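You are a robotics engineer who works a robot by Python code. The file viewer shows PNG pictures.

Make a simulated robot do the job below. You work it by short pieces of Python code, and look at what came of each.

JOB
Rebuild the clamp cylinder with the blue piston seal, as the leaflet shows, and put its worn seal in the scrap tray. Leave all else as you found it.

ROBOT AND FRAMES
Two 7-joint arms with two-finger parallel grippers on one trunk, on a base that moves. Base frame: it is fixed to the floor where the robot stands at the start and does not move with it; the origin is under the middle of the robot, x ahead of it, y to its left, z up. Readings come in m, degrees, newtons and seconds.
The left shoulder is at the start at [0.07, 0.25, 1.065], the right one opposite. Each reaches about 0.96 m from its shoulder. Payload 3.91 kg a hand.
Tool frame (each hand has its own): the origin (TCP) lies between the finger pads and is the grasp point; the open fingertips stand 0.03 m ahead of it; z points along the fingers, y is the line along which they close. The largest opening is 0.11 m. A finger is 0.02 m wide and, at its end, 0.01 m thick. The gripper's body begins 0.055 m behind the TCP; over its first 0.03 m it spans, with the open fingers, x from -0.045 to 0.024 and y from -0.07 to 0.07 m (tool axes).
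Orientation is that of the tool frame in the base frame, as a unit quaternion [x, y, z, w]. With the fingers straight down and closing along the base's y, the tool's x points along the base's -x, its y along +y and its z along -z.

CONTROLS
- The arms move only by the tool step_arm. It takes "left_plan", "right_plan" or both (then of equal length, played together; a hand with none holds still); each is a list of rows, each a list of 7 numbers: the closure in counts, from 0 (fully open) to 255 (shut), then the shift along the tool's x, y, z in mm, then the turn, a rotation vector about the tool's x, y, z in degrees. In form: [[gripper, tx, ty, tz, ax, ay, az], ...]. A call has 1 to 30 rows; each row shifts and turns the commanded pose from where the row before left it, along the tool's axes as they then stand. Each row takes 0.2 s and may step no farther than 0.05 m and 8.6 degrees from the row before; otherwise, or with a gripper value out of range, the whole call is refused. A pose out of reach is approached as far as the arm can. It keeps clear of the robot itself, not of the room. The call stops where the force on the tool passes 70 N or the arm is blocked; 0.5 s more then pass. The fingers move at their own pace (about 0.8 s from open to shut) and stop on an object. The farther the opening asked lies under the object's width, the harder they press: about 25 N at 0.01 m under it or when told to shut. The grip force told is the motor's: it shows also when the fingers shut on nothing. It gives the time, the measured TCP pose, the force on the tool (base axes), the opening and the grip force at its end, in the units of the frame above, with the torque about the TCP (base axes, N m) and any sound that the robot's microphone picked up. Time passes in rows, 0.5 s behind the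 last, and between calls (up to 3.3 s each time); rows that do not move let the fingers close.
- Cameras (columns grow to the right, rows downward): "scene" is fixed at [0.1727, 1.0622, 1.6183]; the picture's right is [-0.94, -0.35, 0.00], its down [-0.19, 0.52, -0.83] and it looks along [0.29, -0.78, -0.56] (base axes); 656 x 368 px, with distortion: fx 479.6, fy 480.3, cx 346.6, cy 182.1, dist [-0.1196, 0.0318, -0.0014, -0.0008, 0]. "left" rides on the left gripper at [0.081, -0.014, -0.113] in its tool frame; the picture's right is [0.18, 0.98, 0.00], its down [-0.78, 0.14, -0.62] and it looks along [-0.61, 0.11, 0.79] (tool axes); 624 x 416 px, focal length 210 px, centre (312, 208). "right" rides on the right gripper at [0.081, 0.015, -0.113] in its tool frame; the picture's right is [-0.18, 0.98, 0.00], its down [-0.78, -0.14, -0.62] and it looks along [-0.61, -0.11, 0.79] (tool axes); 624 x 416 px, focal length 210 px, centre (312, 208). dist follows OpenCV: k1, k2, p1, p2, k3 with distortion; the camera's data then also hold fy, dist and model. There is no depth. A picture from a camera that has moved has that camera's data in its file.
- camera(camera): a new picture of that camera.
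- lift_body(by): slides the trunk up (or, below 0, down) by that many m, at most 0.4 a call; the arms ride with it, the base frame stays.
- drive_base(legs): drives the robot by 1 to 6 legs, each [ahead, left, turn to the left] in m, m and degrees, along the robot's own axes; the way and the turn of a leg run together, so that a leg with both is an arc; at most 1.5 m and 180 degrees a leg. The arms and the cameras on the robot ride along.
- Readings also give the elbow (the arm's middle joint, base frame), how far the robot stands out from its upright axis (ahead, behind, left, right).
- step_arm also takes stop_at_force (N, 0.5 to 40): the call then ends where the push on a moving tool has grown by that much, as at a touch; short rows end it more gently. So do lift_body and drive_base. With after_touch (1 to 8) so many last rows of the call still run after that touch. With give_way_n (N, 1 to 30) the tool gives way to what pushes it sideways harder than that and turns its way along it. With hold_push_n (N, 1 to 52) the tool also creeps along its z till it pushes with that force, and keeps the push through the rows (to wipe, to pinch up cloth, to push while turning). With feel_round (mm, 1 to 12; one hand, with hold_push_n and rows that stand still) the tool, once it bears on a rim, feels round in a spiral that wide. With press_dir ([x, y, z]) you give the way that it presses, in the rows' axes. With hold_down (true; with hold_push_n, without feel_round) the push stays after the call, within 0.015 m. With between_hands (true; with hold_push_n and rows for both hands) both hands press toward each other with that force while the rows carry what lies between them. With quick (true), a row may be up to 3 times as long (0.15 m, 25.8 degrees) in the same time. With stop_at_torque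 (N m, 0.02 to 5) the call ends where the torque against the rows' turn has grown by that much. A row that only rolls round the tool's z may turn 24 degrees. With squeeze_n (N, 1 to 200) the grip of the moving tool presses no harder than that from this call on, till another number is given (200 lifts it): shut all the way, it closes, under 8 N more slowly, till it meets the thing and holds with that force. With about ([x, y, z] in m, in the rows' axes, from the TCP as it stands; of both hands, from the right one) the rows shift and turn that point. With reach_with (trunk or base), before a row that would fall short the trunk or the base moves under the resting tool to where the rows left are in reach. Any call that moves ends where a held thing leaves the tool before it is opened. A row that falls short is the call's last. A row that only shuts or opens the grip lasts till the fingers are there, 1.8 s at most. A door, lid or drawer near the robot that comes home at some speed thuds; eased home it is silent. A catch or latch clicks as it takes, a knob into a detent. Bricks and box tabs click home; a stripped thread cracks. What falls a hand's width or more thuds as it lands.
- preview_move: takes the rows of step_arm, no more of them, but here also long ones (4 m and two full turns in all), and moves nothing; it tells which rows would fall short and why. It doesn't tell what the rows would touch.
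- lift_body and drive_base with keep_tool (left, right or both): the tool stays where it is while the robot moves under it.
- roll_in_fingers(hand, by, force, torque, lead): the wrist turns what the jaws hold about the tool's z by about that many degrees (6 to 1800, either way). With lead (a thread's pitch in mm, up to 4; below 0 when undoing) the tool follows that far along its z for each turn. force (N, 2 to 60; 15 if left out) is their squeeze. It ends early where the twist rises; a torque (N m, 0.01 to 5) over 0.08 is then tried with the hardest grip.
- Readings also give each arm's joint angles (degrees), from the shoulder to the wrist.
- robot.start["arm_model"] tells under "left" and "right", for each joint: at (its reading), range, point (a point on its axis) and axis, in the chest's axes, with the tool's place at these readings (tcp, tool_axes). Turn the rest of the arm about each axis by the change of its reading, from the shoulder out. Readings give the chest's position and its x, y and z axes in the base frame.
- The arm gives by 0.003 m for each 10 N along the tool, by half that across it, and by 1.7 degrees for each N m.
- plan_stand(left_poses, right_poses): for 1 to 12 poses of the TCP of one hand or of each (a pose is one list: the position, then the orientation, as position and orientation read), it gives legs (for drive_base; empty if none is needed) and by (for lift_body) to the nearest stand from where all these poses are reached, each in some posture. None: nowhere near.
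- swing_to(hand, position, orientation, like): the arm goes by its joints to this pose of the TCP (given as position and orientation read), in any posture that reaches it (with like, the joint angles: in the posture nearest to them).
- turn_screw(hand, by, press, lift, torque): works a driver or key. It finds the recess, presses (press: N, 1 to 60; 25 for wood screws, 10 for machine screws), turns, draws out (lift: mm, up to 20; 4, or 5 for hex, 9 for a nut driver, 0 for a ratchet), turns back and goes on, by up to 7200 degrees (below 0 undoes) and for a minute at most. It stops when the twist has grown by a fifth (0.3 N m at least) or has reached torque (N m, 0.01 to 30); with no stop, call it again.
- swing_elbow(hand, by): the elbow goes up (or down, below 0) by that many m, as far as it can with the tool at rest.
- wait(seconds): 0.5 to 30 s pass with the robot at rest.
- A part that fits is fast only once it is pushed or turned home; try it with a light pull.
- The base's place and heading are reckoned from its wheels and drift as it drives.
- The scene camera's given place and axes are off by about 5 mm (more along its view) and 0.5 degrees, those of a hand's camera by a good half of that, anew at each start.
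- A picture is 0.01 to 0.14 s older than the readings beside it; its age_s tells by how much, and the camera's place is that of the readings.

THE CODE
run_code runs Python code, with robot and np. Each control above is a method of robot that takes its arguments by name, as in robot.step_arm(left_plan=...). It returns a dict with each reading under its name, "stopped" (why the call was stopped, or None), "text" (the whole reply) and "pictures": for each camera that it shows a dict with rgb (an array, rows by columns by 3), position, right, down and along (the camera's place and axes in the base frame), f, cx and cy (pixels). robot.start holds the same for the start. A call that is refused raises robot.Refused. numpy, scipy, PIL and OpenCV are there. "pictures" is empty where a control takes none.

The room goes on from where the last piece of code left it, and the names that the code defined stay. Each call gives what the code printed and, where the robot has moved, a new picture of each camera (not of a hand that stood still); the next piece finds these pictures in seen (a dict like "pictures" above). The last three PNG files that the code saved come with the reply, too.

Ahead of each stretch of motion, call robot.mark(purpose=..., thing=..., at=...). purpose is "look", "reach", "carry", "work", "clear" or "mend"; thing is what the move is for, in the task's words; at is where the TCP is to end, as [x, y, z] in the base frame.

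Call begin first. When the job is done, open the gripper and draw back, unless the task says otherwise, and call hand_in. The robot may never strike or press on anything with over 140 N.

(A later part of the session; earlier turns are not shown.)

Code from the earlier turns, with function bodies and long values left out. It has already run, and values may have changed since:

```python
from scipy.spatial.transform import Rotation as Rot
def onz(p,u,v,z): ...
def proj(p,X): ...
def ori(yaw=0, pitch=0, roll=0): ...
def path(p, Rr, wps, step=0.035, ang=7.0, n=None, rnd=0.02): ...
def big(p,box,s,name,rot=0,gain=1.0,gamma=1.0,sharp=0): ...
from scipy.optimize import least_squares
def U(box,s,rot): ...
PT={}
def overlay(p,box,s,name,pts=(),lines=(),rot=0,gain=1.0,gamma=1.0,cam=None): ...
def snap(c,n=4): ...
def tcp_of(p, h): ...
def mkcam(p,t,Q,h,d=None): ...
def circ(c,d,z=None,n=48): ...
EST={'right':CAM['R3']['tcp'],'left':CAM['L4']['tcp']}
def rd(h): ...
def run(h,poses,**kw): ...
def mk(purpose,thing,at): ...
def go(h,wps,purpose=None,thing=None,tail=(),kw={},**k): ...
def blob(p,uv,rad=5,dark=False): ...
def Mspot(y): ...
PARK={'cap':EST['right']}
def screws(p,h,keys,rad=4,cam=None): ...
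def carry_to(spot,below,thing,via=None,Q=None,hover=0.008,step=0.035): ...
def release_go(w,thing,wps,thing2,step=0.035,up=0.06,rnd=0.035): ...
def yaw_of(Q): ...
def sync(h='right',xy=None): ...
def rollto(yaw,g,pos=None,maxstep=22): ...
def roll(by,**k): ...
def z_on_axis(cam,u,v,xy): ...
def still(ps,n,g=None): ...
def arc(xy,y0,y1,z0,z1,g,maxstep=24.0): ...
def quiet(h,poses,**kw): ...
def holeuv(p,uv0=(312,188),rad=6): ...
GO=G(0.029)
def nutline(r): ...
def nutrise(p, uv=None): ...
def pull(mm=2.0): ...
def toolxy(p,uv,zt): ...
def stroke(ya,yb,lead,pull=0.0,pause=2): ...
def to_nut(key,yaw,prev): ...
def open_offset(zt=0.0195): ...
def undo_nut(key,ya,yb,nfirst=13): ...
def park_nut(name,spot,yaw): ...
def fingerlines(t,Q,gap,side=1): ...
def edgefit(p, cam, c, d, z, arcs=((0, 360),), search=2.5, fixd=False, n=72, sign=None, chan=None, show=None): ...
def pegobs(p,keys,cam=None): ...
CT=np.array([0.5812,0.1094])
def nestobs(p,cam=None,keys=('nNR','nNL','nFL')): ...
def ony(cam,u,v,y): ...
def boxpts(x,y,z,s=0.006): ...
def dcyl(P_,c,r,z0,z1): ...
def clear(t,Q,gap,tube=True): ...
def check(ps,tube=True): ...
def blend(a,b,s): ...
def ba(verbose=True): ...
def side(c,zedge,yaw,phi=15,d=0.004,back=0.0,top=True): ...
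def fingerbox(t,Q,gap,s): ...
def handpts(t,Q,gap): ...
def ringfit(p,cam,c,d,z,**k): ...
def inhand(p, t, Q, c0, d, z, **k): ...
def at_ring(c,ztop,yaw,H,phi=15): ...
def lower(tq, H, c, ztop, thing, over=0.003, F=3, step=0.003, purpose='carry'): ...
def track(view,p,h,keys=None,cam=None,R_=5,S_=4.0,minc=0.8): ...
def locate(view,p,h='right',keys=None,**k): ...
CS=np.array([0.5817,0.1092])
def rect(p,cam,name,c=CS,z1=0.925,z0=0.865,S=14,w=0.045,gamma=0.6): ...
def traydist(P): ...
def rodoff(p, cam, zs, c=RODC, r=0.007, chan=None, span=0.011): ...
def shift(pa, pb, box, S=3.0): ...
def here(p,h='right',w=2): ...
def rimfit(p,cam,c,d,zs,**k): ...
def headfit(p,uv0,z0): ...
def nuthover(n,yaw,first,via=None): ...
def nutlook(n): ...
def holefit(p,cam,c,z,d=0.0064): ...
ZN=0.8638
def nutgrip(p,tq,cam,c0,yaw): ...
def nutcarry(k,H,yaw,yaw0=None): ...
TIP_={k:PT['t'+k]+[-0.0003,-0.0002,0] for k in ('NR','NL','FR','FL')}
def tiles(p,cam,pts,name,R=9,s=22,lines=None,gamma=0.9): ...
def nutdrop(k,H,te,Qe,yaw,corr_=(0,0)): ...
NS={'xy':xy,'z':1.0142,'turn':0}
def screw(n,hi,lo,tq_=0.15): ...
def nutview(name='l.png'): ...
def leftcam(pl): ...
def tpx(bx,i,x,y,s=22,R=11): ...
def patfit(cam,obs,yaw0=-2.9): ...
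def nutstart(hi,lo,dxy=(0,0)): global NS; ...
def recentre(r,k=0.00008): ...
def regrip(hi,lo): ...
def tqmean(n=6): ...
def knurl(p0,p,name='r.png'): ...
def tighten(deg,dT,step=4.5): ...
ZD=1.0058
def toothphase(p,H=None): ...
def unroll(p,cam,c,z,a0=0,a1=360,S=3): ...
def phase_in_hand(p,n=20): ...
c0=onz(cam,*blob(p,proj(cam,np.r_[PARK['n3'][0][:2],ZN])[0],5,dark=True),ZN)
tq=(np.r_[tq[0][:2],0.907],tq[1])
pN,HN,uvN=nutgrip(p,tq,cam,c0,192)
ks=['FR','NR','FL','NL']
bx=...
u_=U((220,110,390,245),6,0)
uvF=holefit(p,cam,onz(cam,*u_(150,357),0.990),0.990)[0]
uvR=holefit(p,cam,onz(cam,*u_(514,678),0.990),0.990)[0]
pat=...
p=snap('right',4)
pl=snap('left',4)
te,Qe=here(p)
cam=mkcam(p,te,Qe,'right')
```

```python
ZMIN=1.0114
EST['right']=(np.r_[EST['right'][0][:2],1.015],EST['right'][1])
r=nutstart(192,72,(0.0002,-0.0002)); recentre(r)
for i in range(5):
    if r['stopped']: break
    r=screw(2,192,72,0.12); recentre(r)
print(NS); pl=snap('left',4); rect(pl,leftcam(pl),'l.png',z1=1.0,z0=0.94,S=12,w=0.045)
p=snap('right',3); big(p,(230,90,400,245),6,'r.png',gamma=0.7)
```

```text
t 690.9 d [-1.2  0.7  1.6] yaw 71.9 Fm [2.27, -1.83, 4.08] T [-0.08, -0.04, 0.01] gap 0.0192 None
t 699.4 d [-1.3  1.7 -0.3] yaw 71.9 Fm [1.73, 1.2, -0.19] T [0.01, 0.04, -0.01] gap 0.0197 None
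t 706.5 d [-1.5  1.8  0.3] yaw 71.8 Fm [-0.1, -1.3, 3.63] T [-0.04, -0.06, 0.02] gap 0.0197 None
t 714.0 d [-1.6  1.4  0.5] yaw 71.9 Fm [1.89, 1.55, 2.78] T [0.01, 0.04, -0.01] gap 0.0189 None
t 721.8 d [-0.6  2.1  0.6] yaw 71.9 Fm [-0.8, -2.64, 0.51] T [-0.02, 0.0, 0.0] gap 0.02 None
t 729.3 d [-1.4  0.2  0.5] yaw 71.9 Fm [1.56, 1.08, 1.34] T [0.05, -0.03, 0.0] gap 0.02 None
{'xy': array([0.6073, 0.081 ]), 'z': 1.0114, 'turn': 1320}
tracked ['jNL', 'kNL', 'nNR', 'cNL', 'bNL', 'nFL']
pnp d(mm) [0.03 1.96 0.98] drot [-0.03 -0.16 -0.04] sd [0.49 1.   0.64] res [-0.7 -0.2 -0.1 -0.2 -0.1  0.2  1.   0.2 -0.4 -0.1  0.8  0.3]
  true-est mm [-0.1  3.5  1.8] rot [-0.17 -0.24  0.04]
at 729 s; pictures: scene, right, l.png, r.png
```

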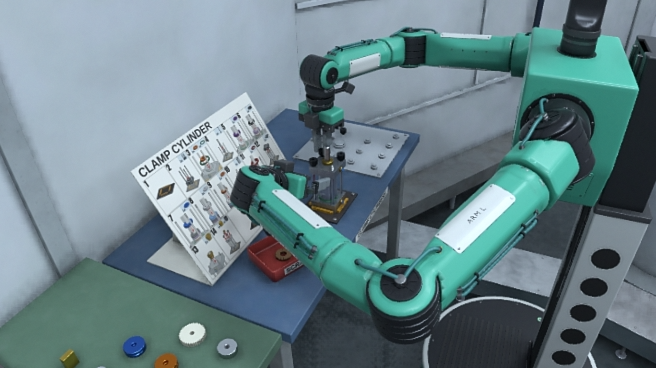

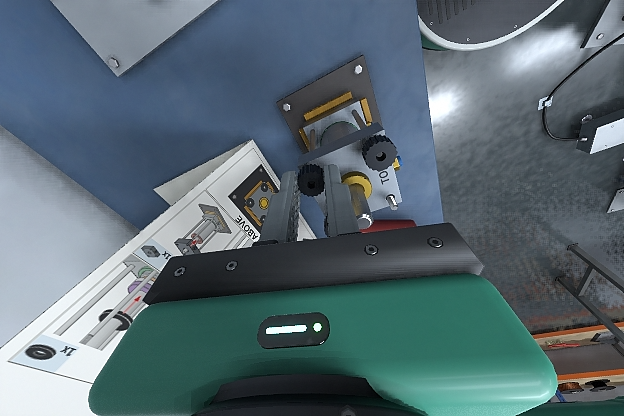

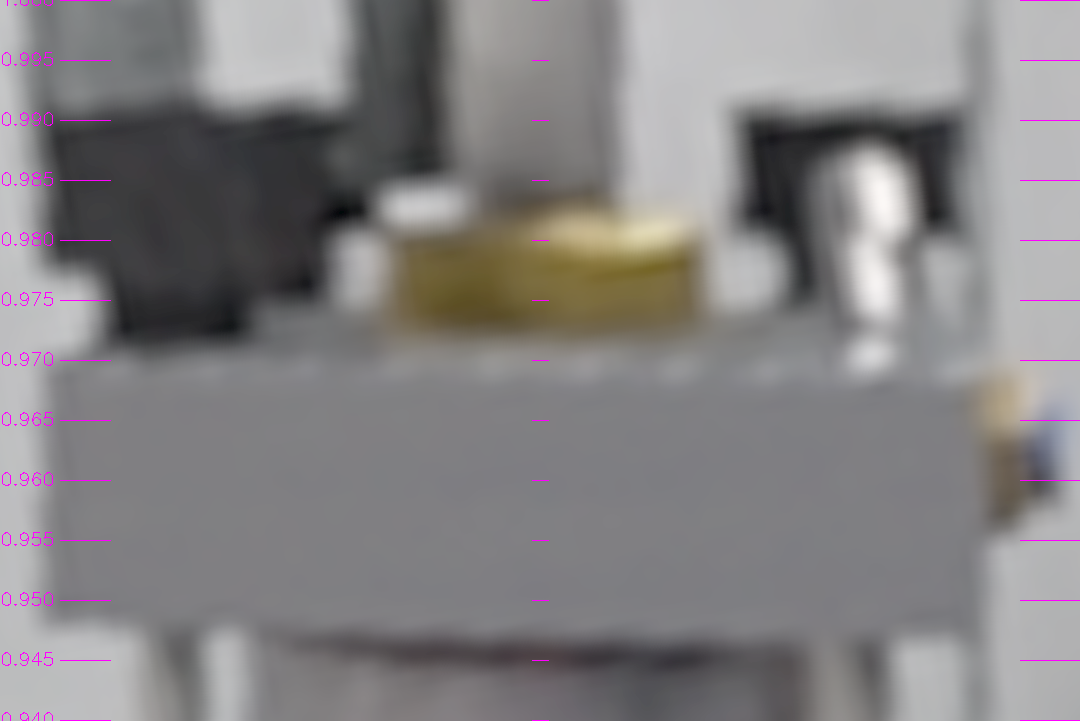

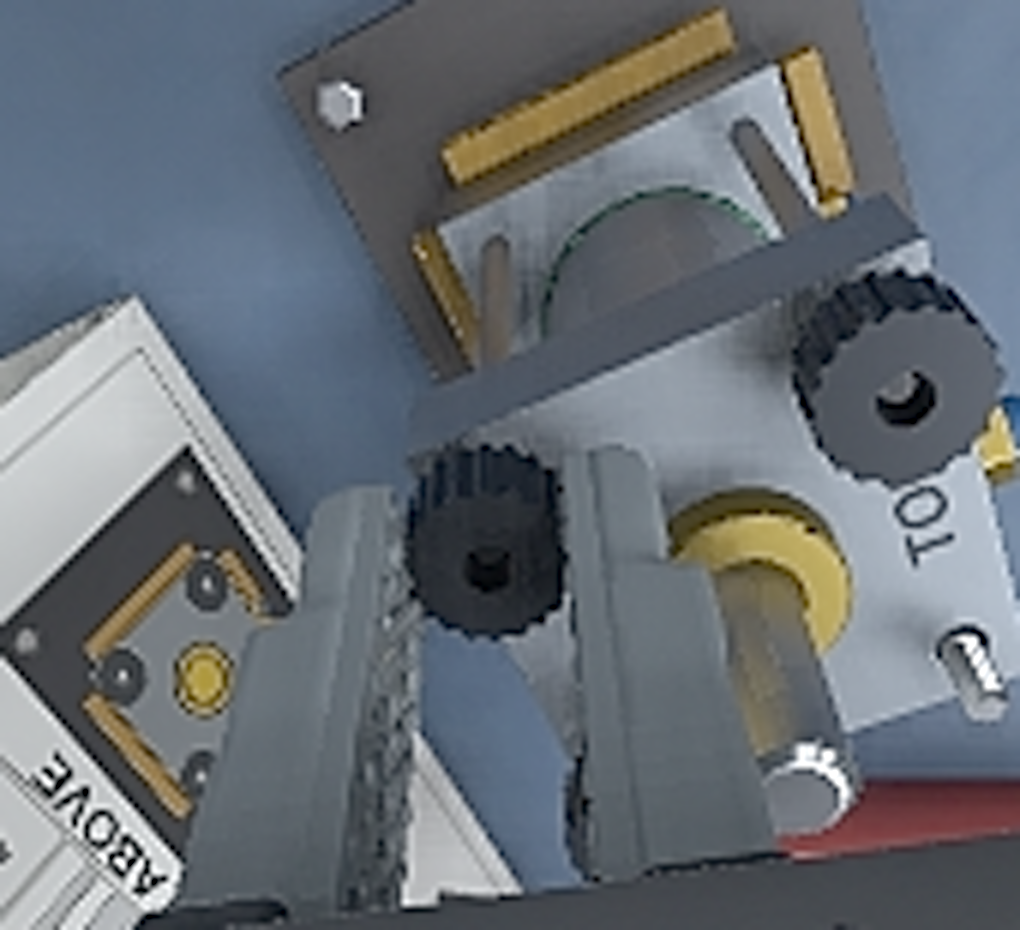

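```python
def deepgrip(mid,lo):
    xy=NS['xy']; t,Q=EST['right']; y0=lo+((yaw_of(Q)-lo+90)%360-90); hi=mid+38
    ps=[(GO,t,ori(y0))]+arc(xy,y0,hi,t[2],t[2],GO)+[(GO,np.r_[xy,ZD],ori(hi)),(GO,np.r_[xy,ZD],ori(hi)),(255,np.r_[xy,ZD],ori(hi))]
    return ps,hi
def deeptight(mid,lo,deg=45,step=7.5):
    ps,hi=deepgrip(mid,lo); ps+=arc(NS['xy'],hi,hi-deg,ZD,ZD-0.0001,255,maxstep=step); ps=still(ps,1)
    r=quiet('right',ps,stop_at_torque=0.4); nutline(r)
    if r['stopped']: EST['right']=(np.r_[NS['xy'],ZD],ori(yaw_of(rd('right')[1])))
    return r
def slipcheck(deg=27):
    pa=snap('right',5); r=tighten(deg,0.25,step=5.5); pb=snap('right',5); knurl(pa,pb)
    ya,yb=[yaw_of(Rot.from_quat(P_['read']['right_orientation'])) for P_ in (pa,pb)]; a,b=phase_in_hand(pa),phase_in_hand(pb); dy=(ya-yb)%360
    print('hand turned',round(dy,1),'phases',a,b,'nut turned (mod 18):',[round((bb[1]-aa[1]+dy+4)%18-4,1) for aa,bb in zip(a,b)]); return r
for i in range(3):
    r=screw(1,192,72,0.12); recentre(r)
    if r['stopped'] or r['right_ft_torque'][2]>0.08: break
print(NS)
r=deeptight(132,72)
r=slipcheck()
```

```text
t 733.2 d [-1.5  0.   0.3] yaw 71.8 Fm [0.44, -2.07, 0.65] T [0.02, 0.0, -0.01] gap 0.02 None
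t 736.7 d [-1.3  0.   0. ] yaw 161.9 Fm None T [-0.02, -0.04, -0.11] gap 0.0192 stopped in row 11 (right hand): the torque grew by the amount asked; the commanded pose is now the measured one
  >> ['stopped in row 11 (right hand): the torque grew by the amount asked; the commanded pose is now the measured one']
{'xy': array([0.6073, 0.0808]), 'z': 1.0114, 'turn': 1440}
t 740.9 d [-1.9  0.6  0.7] yaw 125.1 Fm None T [0.01, 0.0, 0.07] gap 0.0195 None
t 743.2 d [-2.1  0.7  1.1] yaw 98.3 Fm [-1.54, -1.24, -0.08] T [-0.05, 0.02, 0.15] gap 0.0199 None
hand turned 26.8 phases [(0.31, 0.9), (0.16, 4.1)] [(0.44, -4.5), (0.26, -4.0)] nut turned (mod 18): [np.float64(3.4), np.float64(0.7)]
at 743 s; pictures: scene, right, r.png
```

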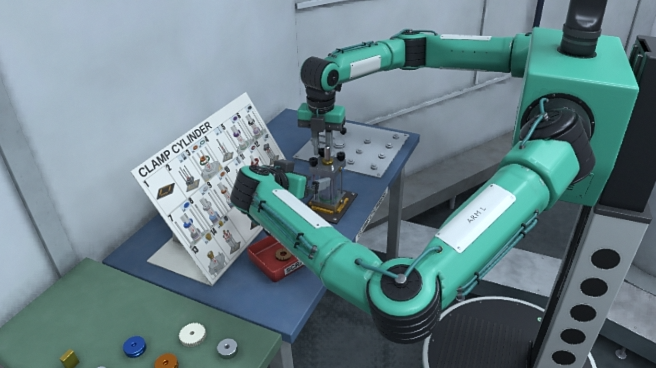

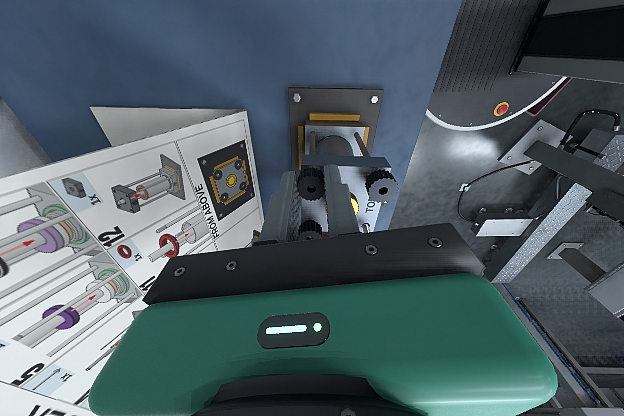

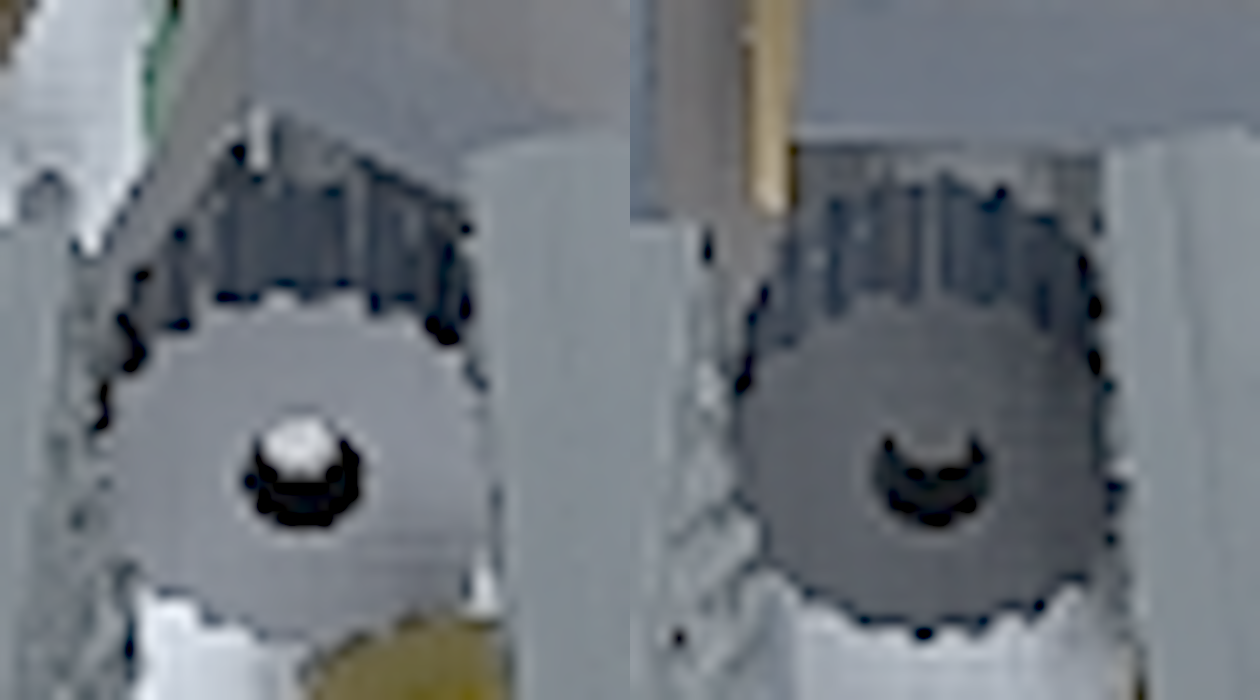

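```python
t,Q=EST['right']; t=np.array([0.606,0.0812,1.0063]); EST['right']=(t,Q)
mk('clear','thumb nut',t+[0,0,0.06]); run('right',[(GO,t,Q)])
r=nuthover('n4',192,False)
p,tq,cam=nutlook('n4'); print(tq[0], tcp_of(p,'right')[0])
c0=onz(cam,*blob(p,proj(cam,np.r_[PARK['n4'][0][:2],ZN])[0],5,dark=True),ZN); print(c0)
overlay(p,(260,120,370,230),8,'r.png',cam=cam,gamma=0.6,lines=[circ(c0,0.02,ZN),circ(c0,0.0064,ZN)])
```

```text
right t=744.2 read [0.6063 0.0819 1.0069] d_est(mm) [0.3 0.7 0.6] drot [-0.46 -0.36  0.28] F [-0.3, 0.9, 0.3] T [0.05, 0.02, 0.03] gap 0.0288 grip 0.0 stopped None
{'f_table': (37, 13)}
16
right t=747.9 read [ 0.6833 -0.2661  0.9085] d_est(mm) [ 0.3 -0.1  4.5] drot [-0.2  -0.25  0.06] F [-0.2, -0.4, 0.1] T [0.01, 0.01, 0.02] gap 0.0341 grip 0.1 stopped None
doubt C2 0.03097543738145897 0.41490299211291576
['C1']
pnp d(mm) [-0.24 -0.91 -0.68] drot [-0.06  0.    0.02] sd [0.57 0.76 0.8 ] res [ 0. -0.]
[ 0.6845 -0.2679  0.9061] [ 0.6857 -0.2675  0.9082]
[ 0.6823 -0.2652  0.8638]
at 748 s; pictures: scene, right, r.png
```

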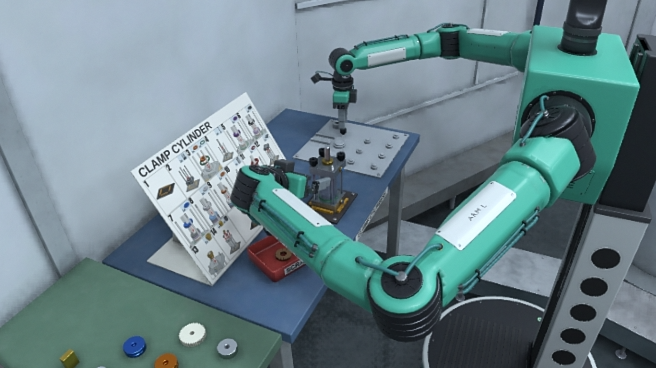

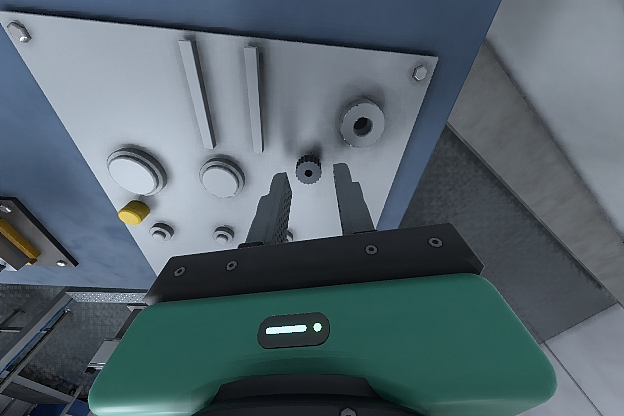

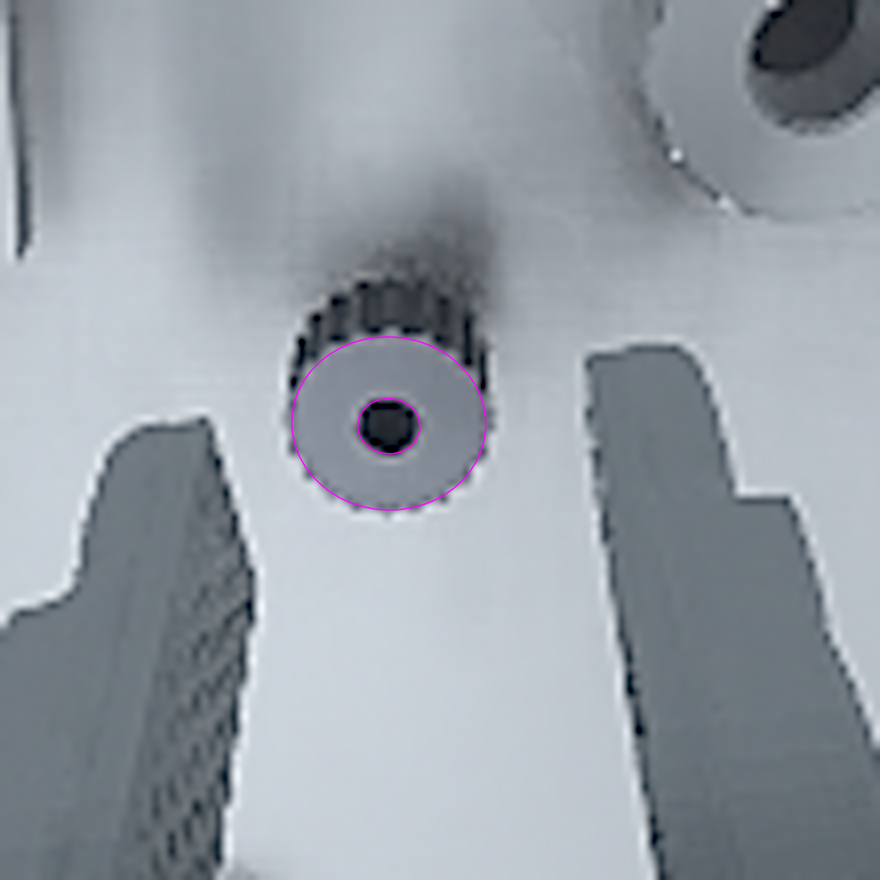

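```python
tq=(np.r_[tq[0][:2],0.9068],tq[1]); cam=mkcam(p,*tq,'right')
pN,HN,uvN=nutgrip(p,tq,cam,c0,192)
t,Q=EST['right']; th=np.r_[TIP_['NL'][:2],0.9865+0.004+0.019]-Q.apply(HN)
wps=[(255,t+[0,0,0.08],Q),(255,np.array([0.575,-0.02,1.07]),Q),(255,th+[-0.002,0,0.055],Q),(255,th,Q)]
ps=path(t,Q,wps,step=0.034,rnd=0.022)
dm=min(min(dcyl(handpts(a,b,0.02)[0],CT,.007,.86,1.0205),dcyl((a+b.apply(HN))[None]+np.array([[0,0,0],[0,0,-0.019]]),CT,.017,.86,1.0205)) for g,a,b in ps); print('clear of rod',round(dm,4),len(ps)); assert dm>0.004
mk('carry','thumb nut',th-[0,0,0.019]); r=run('right',ps)
p=snap('right',5); pl=snap('left',4); te,Qe=here(p); cam=mkcam(p,te,Qe,'right'); print(te)
overlay(p,(250,70,420,215),6,'r.png',cam=cam,gamma=0.8,pts=list(TIP_.values())+[PT['rod']])
rect(pl,leftcam(pl),'l.png',z1=1.02,z0=0.965,S=12,w=0.045)
ks=['FR','NR','FL','NL']
bx=tiles(p,cam,[TIP_[k]+[0,0,0.006 if k!='NL' else -0.014] for k in ks],'r2.png',R=11,s=22,lines=[[circ(TIP_[k],0.005),circ(TIP_[k],0.005,0.9715)] if k in('NL',) else [circ(TIP_[k],0.0064,0.9903)] for k in ks])
```

```text
nut [ 0.6819 -0.2652] 0.0064 0.09
right t=749.7 read [ 0.6808 -0.2649  0.8838] d_est(mm) [-1.2  0.7 -0.2] drot [-0.33 -0.15  0.06] F [0.0, 0.5, -0.4] T [0.01, -0.02, -0.02] gap 0.0202 grip 24.9 stopped None
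doubt C2 0.02943620590951046 0.09137716787905963
pnp d(mm) [-0.67 -0.85 -0.43] drot [-0.03  0.    0.04] sd [0.58 0.78 0.73] res [0. 0.]
in hand [ 0.14 -0.48 20.01] [310.8906 184.7371] 0.0065 0.07
clear of rod 0.0038 19
Traceback (most recent call last):
  File "code187", line 6, in <module>
    dm=min(min(dcyl(handpts(a,b,0.02)[0],CT,.007,.86,1.0205),dcyl((a+b.apply(HN))[None]+np.array([[0,0,0],[0,0,-0.019]]),CT,.017,.86,1.0205)) for g,a,b in ps); print('clear of rod',round(dm,4),len(ps)); assert dm>0.004
                                                                                                                                                                                                                  ^^^^^^^^
AssertionError
at 750 s; pictures: scene, right
```

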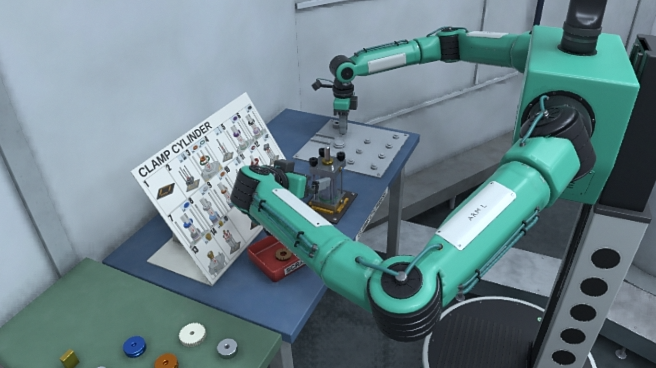

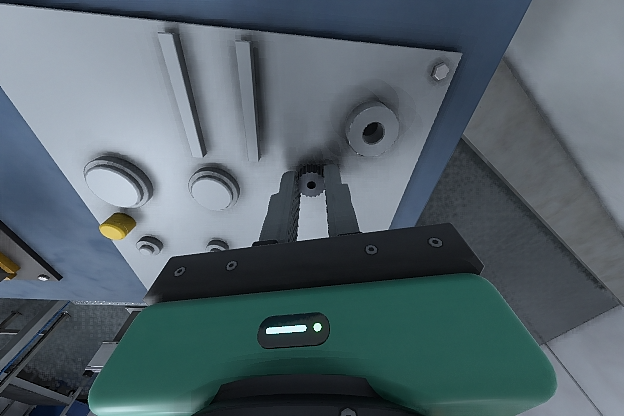

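```python
ds=[min(dcyl(handpts(a,b,0.02)[0],CS,.007,.86,1.0205),dcyl((a+b.apply(HN))[None]+np.array([[0,0,0],[0,0,-0.019]]),CS,.017,.86,1.0205)) for g,a,b in ps]; print(np.round(ds,3))
assert min(ds[:-2])>0.01 and min(ds)>0.003
mk('carry','thumb nut',th-[0,0,0.019]); r=run('right',ps)
p=snap('right',5); pl=snap('left',4); te,Qe=here(p); cam=mkcam(p,te,Qe,'right'); print(te)
overlay(p,(250,70,420,215),6,'r.png',cam=cam,gamma=0.8,pts=list(TIP_.values())+[PT['rod']])
rect(pl,leftcam(pl),'l.png',z1=1.02,z0=0.965,S=12,w=0.045)
ks=['FR','NR','FL','NL']
bx=tiles(p,cam,[TIP_[k]+[0,0,0.006 if k!='NL' else -0.014] for k in ks],'r2.png',R=11,s=22,lines=[[circ(TIP_[k],0.005),circ(TIP_[k],0.005,0.9715)] if k in('NL',) else [circ(TIP_[k],0.0064,0.9903)] for k in ks])
```

```text
[0.357 0.357 0.35  0.325 0.295 0.266 0.236 0.207 0.177 0.15  0.124 0.098 0.069 0.044 0.026 0.024 0.024 0.007 0.004]
right t=754.0 read [0.5551 0.1403 1.0261] d_est(mm) [-2.5  4.1 -3.4] drot [-0.33 -0.15 -0.07] F [0.4, 0.7, 0.4] T [-0.04, -0.02, 0.02] gap 0.0199 grip 25.5 stopped None
[0.5569 0.1386 1.0271]
tracked ['jNL', 'kNL', 'nNR', 'cNL', 'bNL', 'nFL']
pnp d(mm) [0.24 2.15 0.93] drot [-0.01 -0.15 -0.02] sd [0.48 1.01 0.65] res [-0.6 -0.2 -0.1 -0.2 -0.1  0.2  0.8  0.1 -0.4 -0.1  0.8  0.3]
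  true-est mm [-0.4  3.5  1.9] rot [-0.17 -0.23  0.05]
at 754 s; pictures: scene, right, r.png, l.png, r2.png
```

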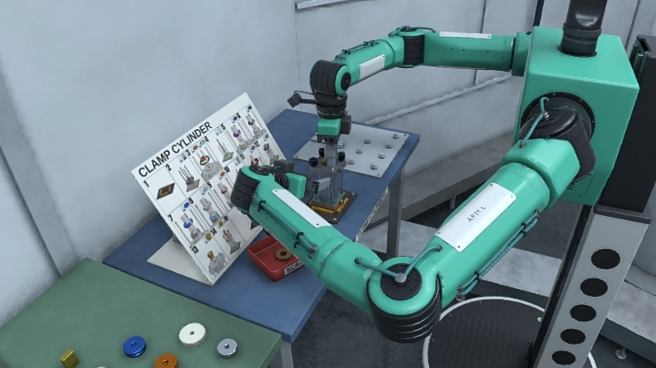

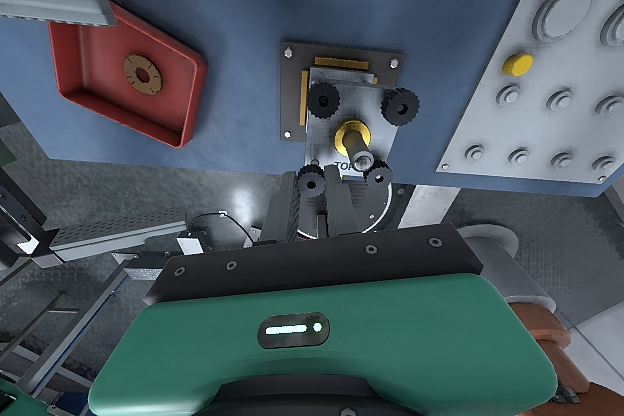

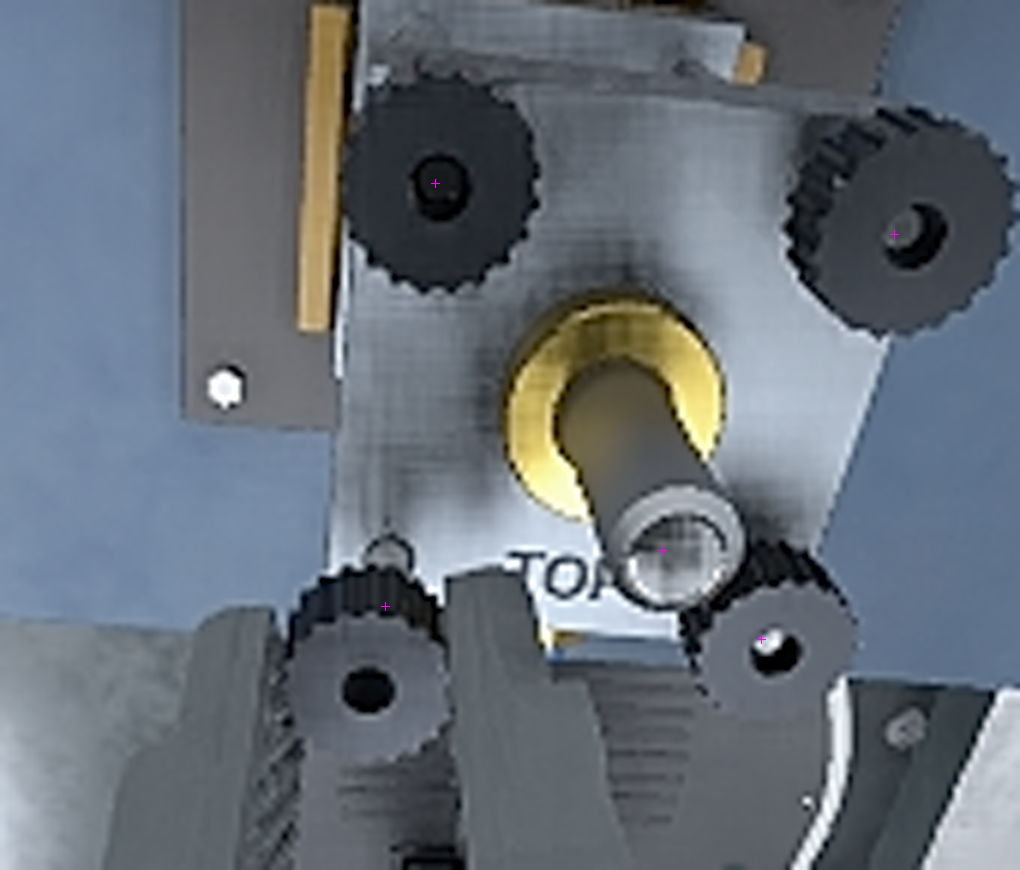

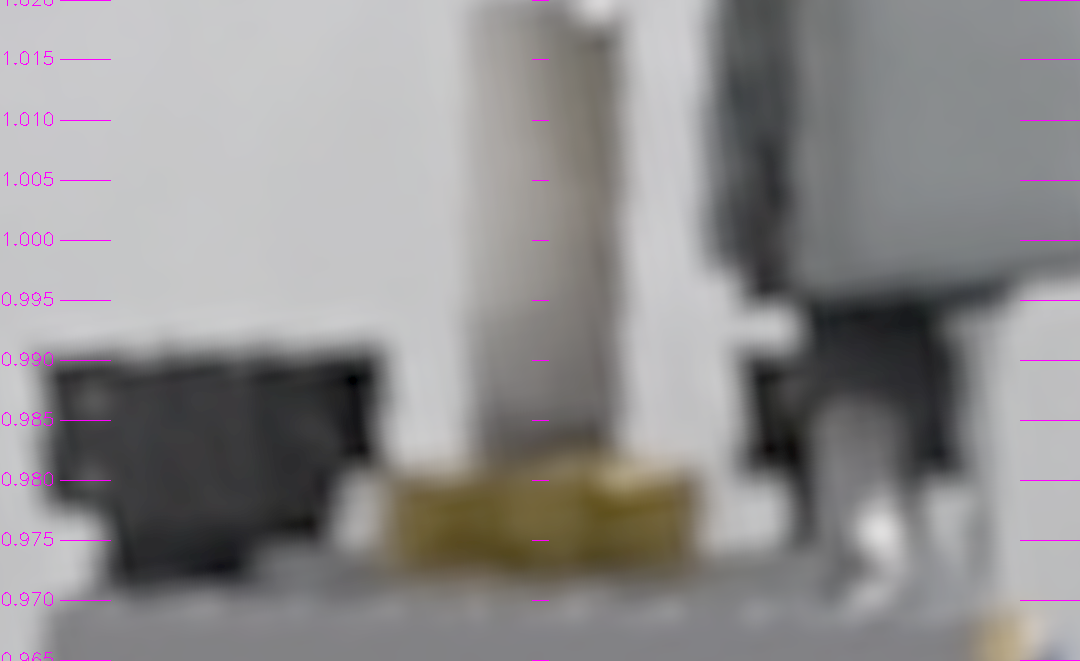

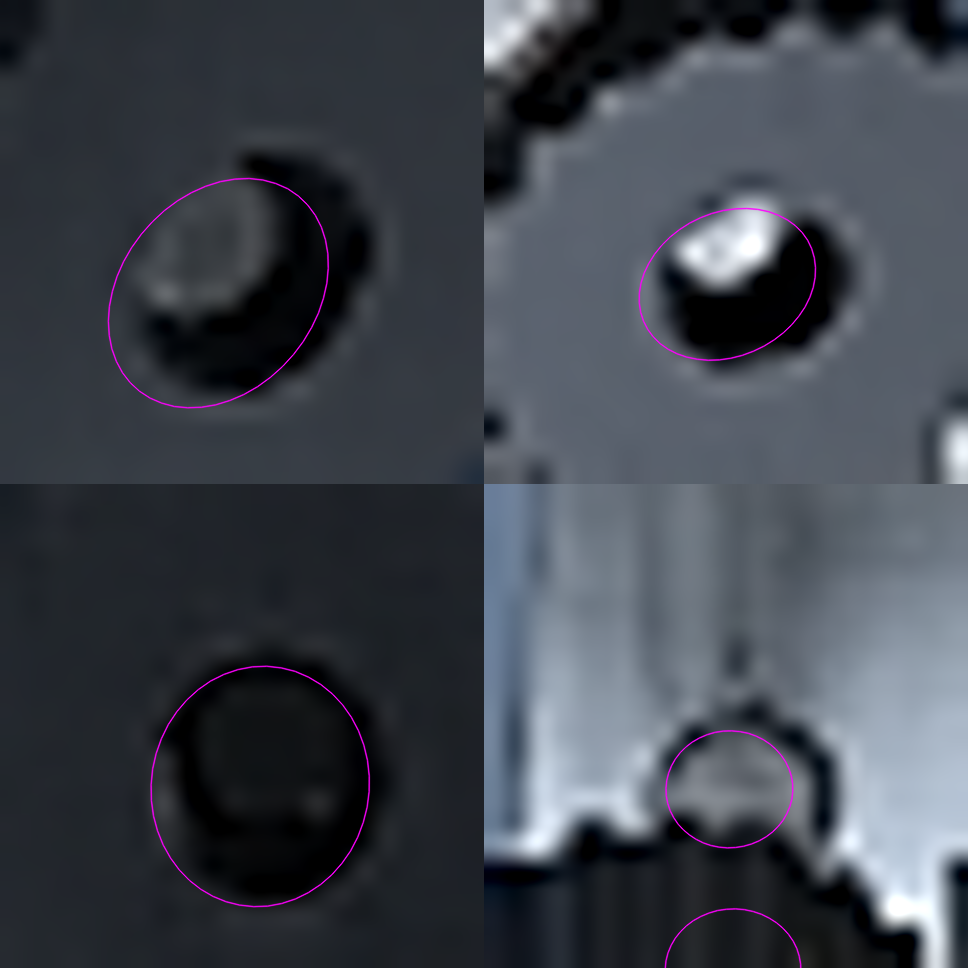

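```python
obs=[]
for i,(k,x,y) in enumerate((('FR',252,272),('NR',755,285),('FL',270,784))):
    c=onz(cam,*tpx(bx,i,x,y),0.9903); a=np.degrees(np.arctan2(*(c[:2]-cam['position'][:2])[::-1]))
    cc,dd,e=edgefit(p,cam,c,0.0203,0.9903,arcs=((a-80,a+80),) if k!='FL' else ((0,360),),search=1.5); print(k,c,cc,round(dd,4),round(e,2))
    obs.append((k,0.9903,(np.array(tpx(bx,i,x,y))+proj(cam,np.r_[cc,0.9903])[0])/2 if e<0.25 and abs(dd-0.0205)<0.001 else np.array(tpx(bx,i,x,y)),0.2))
obs.append(('NL',0.9715,tpx(bx,3,742,790),0.3))
pat,x_=patfit(cam,obs,yaw0=-4.0)
print(pat,'nut',te+Qe.apply(HN+[0,0,0.0175]))
```

```text
FR [0.6066 0.0803 0.9903] [0.6062 0.08  ] 0.0206 0.25
NR [0.5541 0.0838 0.9903] [0.5538 0.0833] 0.0208 0.16
FL [0.6097 0.1328 0.9903] [0.6102 0.1331] 0.0216 0.29
pattern [0.5824 0.1085] yaw -3.64 dz 1.52 res/sd [-0.7  0.  -0.2 -0.2  0.6 -0.5  0.5  1.   1.5  0.2]
{'NR': array([0.5548, 0.0842, 0.988 ]), 'NL': array([0.5581, 0.1361, 0.988 ]), 'FR': array([0.6067, 0.0809, 0.988 ]), 'FL': array([0.61  , 0.1328, 0.988 ])} nut [0.557  0.139  0.9896]
at 754 s; pictures: none, as the robot has not moved
```

```python
Q=ori(192); t=np.r_[te[:2],1.0257]; EST['right']=(t,Q); t2=t+[0.0011,-0.0029,0]
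r=run('right',[(255,(t+t2)/2,Q),(255,t2,Q)])
p_prev=p; cam_prev=cam; p=snap('right',5)
def moved(pa,cama,pb,pts,R=12):
    # hand shift between two pictures, from patches round known points
    uv=[proj(cama,X)[0] for X in pts]; sh=[shift(pa,pb,(int(u)-R,int(v)-R,int(u)+R,int(v)+R),S=5.0) for u,v in uv]; print(sh)
    t_,Q_=cama['tcp']; f=lambda d:np.r_[np.concatenate([(proj(mkcam(pa,t_+d,Q_,'right'),X)[0]-u-s[0])/0.1 for X,u,s in zip(pts,uv,sh)]),d[2]/0.0006]
    d=least_squares(f,np.zeros(3),x_scale=1e-3).x; print('moved mm',(d*1000).round(2)); return d
d=moved(p_prev,cam_prev,p,[np.r_[pat[k][:2],0.9915] for k in ('FL','FR','NR')]+[np.r_[x_[:2],0.982]])
print('left to go',(np.array([0.0011,-0.0029])-d[:2])*1000)
```

```text
right t=754.5 read [0.5564 0.1358 1.0257] d_est(mm) [-1.6  0.1  0. ] drot [-0.33 -0.15  0.06] F [-0.5, 0.0, -0.7] T [0.02, 0.0, -0.02] gap 0.0199 grip 25.3 stopped None
[(array([-4.2,  2.5]), np.float64(0.873)), (array([-4.6,  2.6]), np.float64(0.886)), (array([-3.6,  1.5]), np.float64(0.847)), (array([-3.9,  1.6]), np.float64(0.92))]
moved mm [ 1.57 -2.6   0.17]
left to go [-0.4669 -0.2998]
at 755 s; pictures: scene
```

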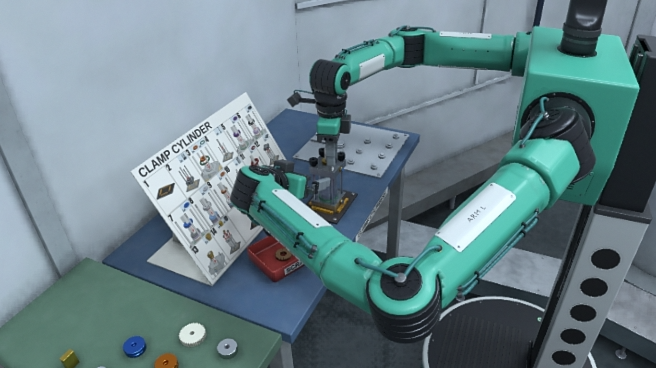

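```python
t,Q=EST['right']; t2=t+[-0.0005,-0.0003,0]
r=go('right',[(255,t2-[0,0,0.001],Q),(255,np.r_[t2[:2],1.0085],Q)],step=0.004,rnd=0,kw=dict(stop_at_force=4))
if r['stopped']: EST['right']=(np.r_[t2[:2],rd('right')[0][2]],Q)
pl=snap('left',4); rect(pl,leftcam(pl),'l.png',z1=1.01,z0=0.96,S=12,w=0.045)
```

```text
right t=756.2 read [0.5567 0.136  1.0123] d_est(mm) [-0.8  0.6  3.8] drot [-0.46 -0.05  0.06] F [-1.8, 0.9, -0.5] T [0.09, 0.02, -0.02] gap 0.0202 grip 24.7 stopped stopped in row 6 (right hand): the force on the tool changed by as much as was asked; the commanded pose now lies on the row's line, as far along as the tool got
  >> ["stopped in row 6 (right hand): the force on the tool changed by as much as was asked; the commanded pose now lies on the row's line, as far along as the tool got"]
tracked ['jNL', 'kNL', 'nNR', 'cNL', 'bNL', 'nFL']
pnp d(mm) [0.21 2.41 0.74] drot [-0.04 -0.13 -0.03] sd [0.48 1.03 0.65] res [-0.7 -0.3 -0.  -0.1 -0.2  0.2  1.   0.2 -0.4 -0.1  0.8  0.3]
  true-est mm [-0.4  3.7  1.7] rot [-0.19 -0.21  0.04]
at 756 s; pictures: scene, right, l.png
```

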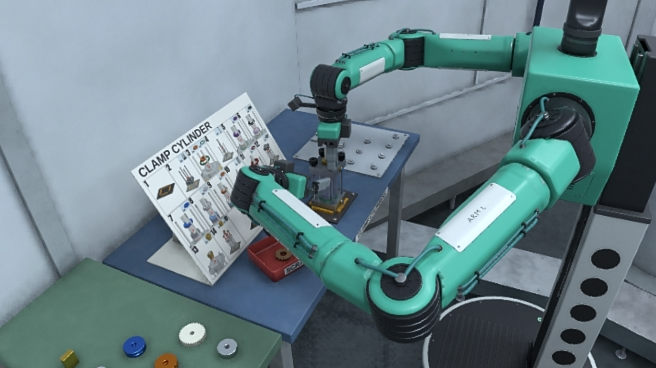

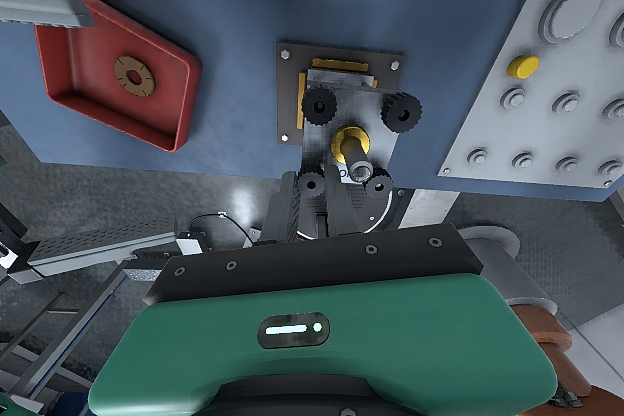

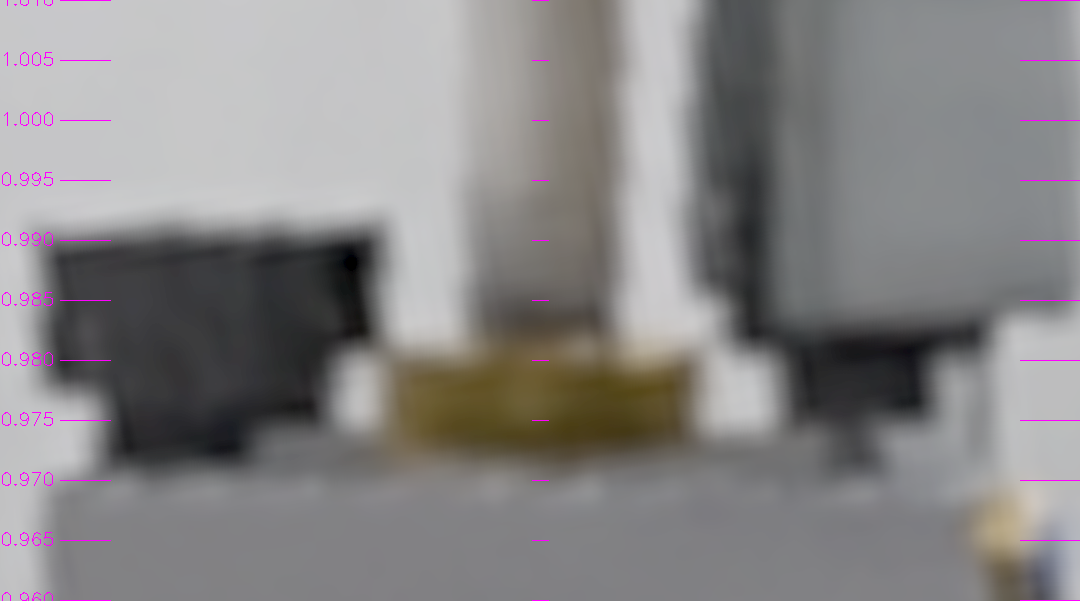

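```python
EST['right']=(np.r_[EST['right'][0][:2],1.0128],EST['right'][1]); ZMIN=1.0112
r=nutstart(192,72,(-0.0002,0.0001)); recentre(r)
for i in range(5):
    if r['stopped']: break
    r=screw(2,192,72,0.12); recentre(r)
print(NS); pl=snap('left',4); rect(pl,leftcam(pl),'l.png',z1=1.0,z0=0.94,S=12,w=0.045)
```

```text
t 757.8 d [-1.5  2.7  4.4] yaw 72.3 Fm [1.02, 3.42, 3.16] T [0.05, -0.07, 0.02] gap 0.0202 None
t 766.0 d [-1.8  1.3  1.2] yaw 71.8 Fm [1.08, 1.94, 2.69] T [0.02, 0.13, 0.01] gap 0.0192 None
t 773.2 d [-1.7  0.7  1.4] yaw 71.9 Fm [-0.64, -1.2, 0.65] T [-0.05, 0.05, -0.01] gap 0.0196 None
t 780.8 d [-1.7  1.   1.4] yaw 71.8 Fm [-1.41, 0.87, 2.37] T [0.03, 0.2, 0.0] gap 0.0201 None
t 788.4 d [-1.7  0.7  1.3] yaw 71.9 Fm [-0.62, 0.06, 0.37] T [0.0, 0.03, -0.03] gap 0.0191 None
t 795.8 d [-0.5  1.4  3.3] yaw 71.9 Fm [0.8, 1.63, 0.43] T [0.03, 0.01, -0.01] gap 0.0198 None
{'xy': array([0.5573, 0.1361]), 'z': 1.0112, 'turn': 1320}
tracked ['jNL', 'kNL', 'nNR', 'cNL', 'bNL', 'nFL']
pnp d(mm) [1.01 1.65 0.32] drot [-0.04 -0.12 -0.09] sd [0.47 0.76 0.52] res [-0.1 -0.1  0.  -0.2 -0.3  0.2  0.8  0.2 -0.6 -0.2  0.4  0.2]
  true-est mm [0.3 2.9 1.3] rot [-0.2  -0.2  -0.02]
at 796 s; pictures: scene, right, l.png
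```

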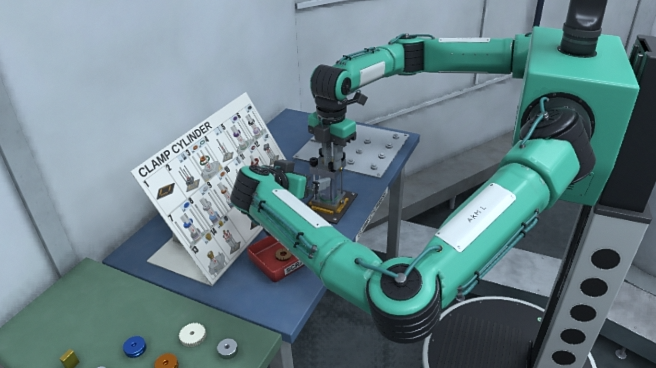

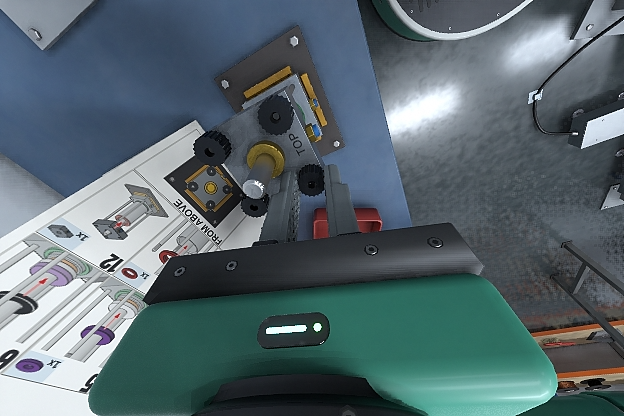

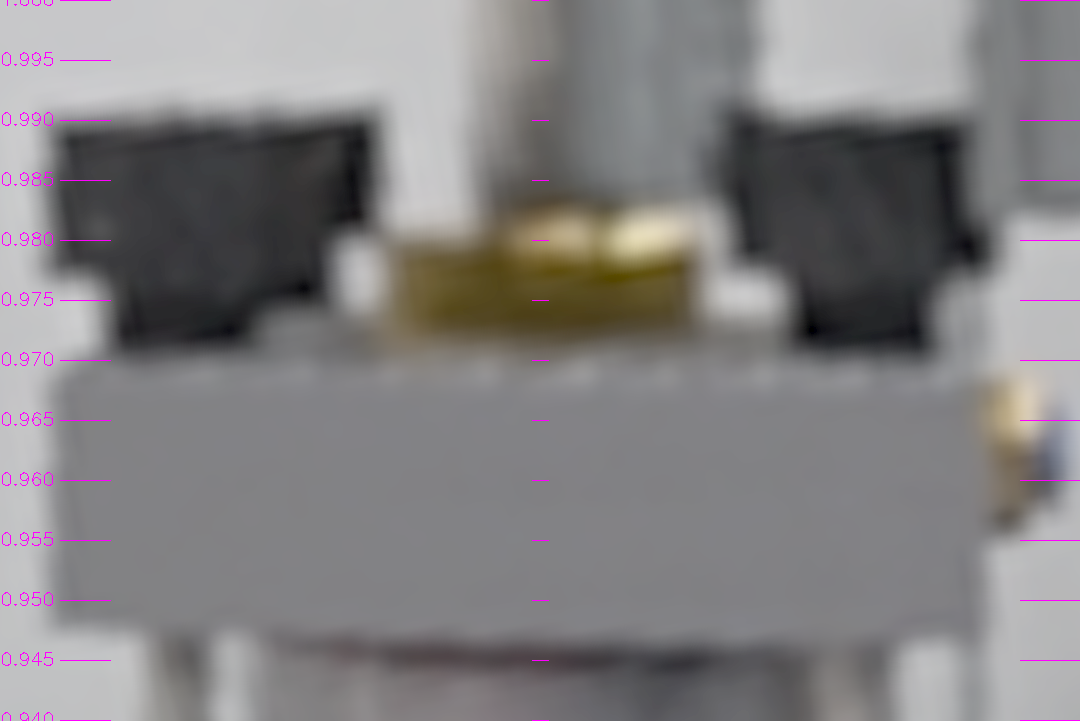

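```python
mk('work','thumb nut',np.r_[NS['xy'],ZMIN])
for i in range(3):
    r=screw(1,192,72,0.12); recentre(r)
    Tz=abs(r['right_ft_torque'][2])
    if r['stopped'] or Tz>0.08: break
print(NS)
```

```text
t 799.6 d [-1.4  0.9  2.7] yaw 71.9 Fm [1.27, 2.11, 0.13] T [0.06, -0.01, 0.06] gap 0.0191 None
t 803.1 d [ 0.3 -0.   2. ] yaw 154.6 Fm None T [-0.02, -0.01, -0.12] gap 0.0193 stopped in row 11 (right hand): the torque grew by the amount asked; the commanded pose is now the measured one
  >> ['stopped in row 11 (right hand): the torque grew by the amount asked; the commanded pose is now the measured one']
{'xy': array([0.5574, 0.1362]), 'z': 1.0112, 'turn': 1440}
at 803 s; pictures: scene, right
```

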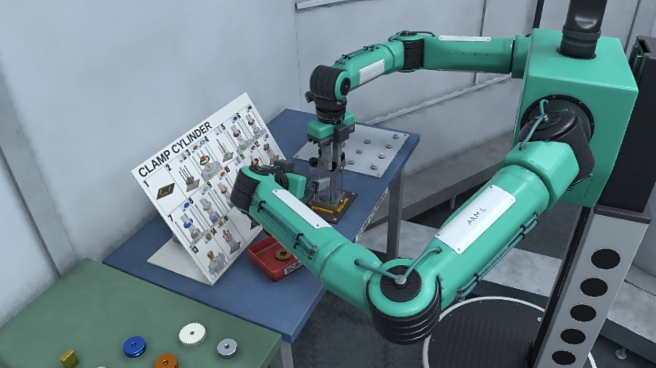

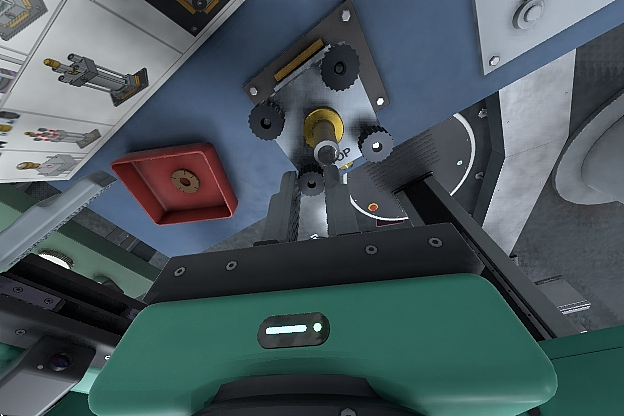

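```python
mk('work','thumb nut',np.r_[NS['xy'],ZD])
r=deeptight(132,72)
```

```text
t 806.9 d [-1.7  0.3  3. ] yaw 125.3 Fm None T [0.09, -0.04, 0.07] gap 0.02 None
at 807 s; pictures: scene, right
```

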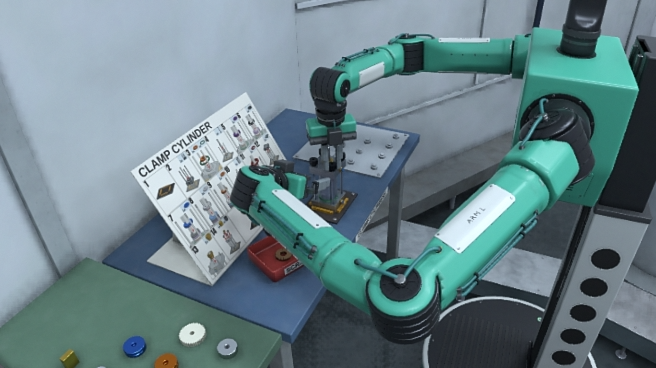

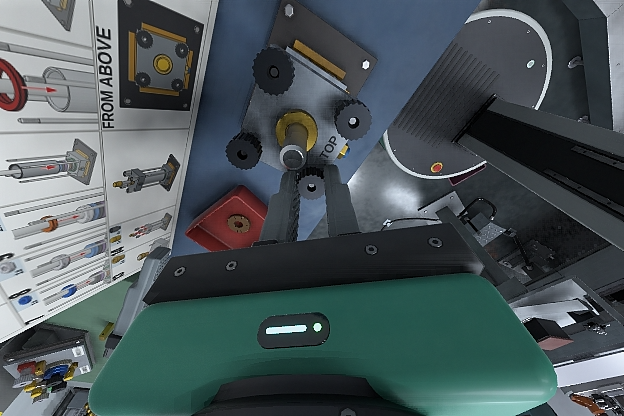

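```python
r=slipcheck()
```

```text
t 808.7 d [-1.7 -0.   3.1] yaw 98.4 Fm [2.46, 1.28, 0.38] T [0.02, -0.09, 0.12] gap 0.02 None
hand turned 26.9 phases [(0.44, 6.0), (0.4, -5.7)] [(0.42, -2.8), (0.17, 2.1)] nut turned (mod 18): [np.float64(0.1), np.float64(-1.3)]
at 809 s; pictures: scene, right, r.png
```

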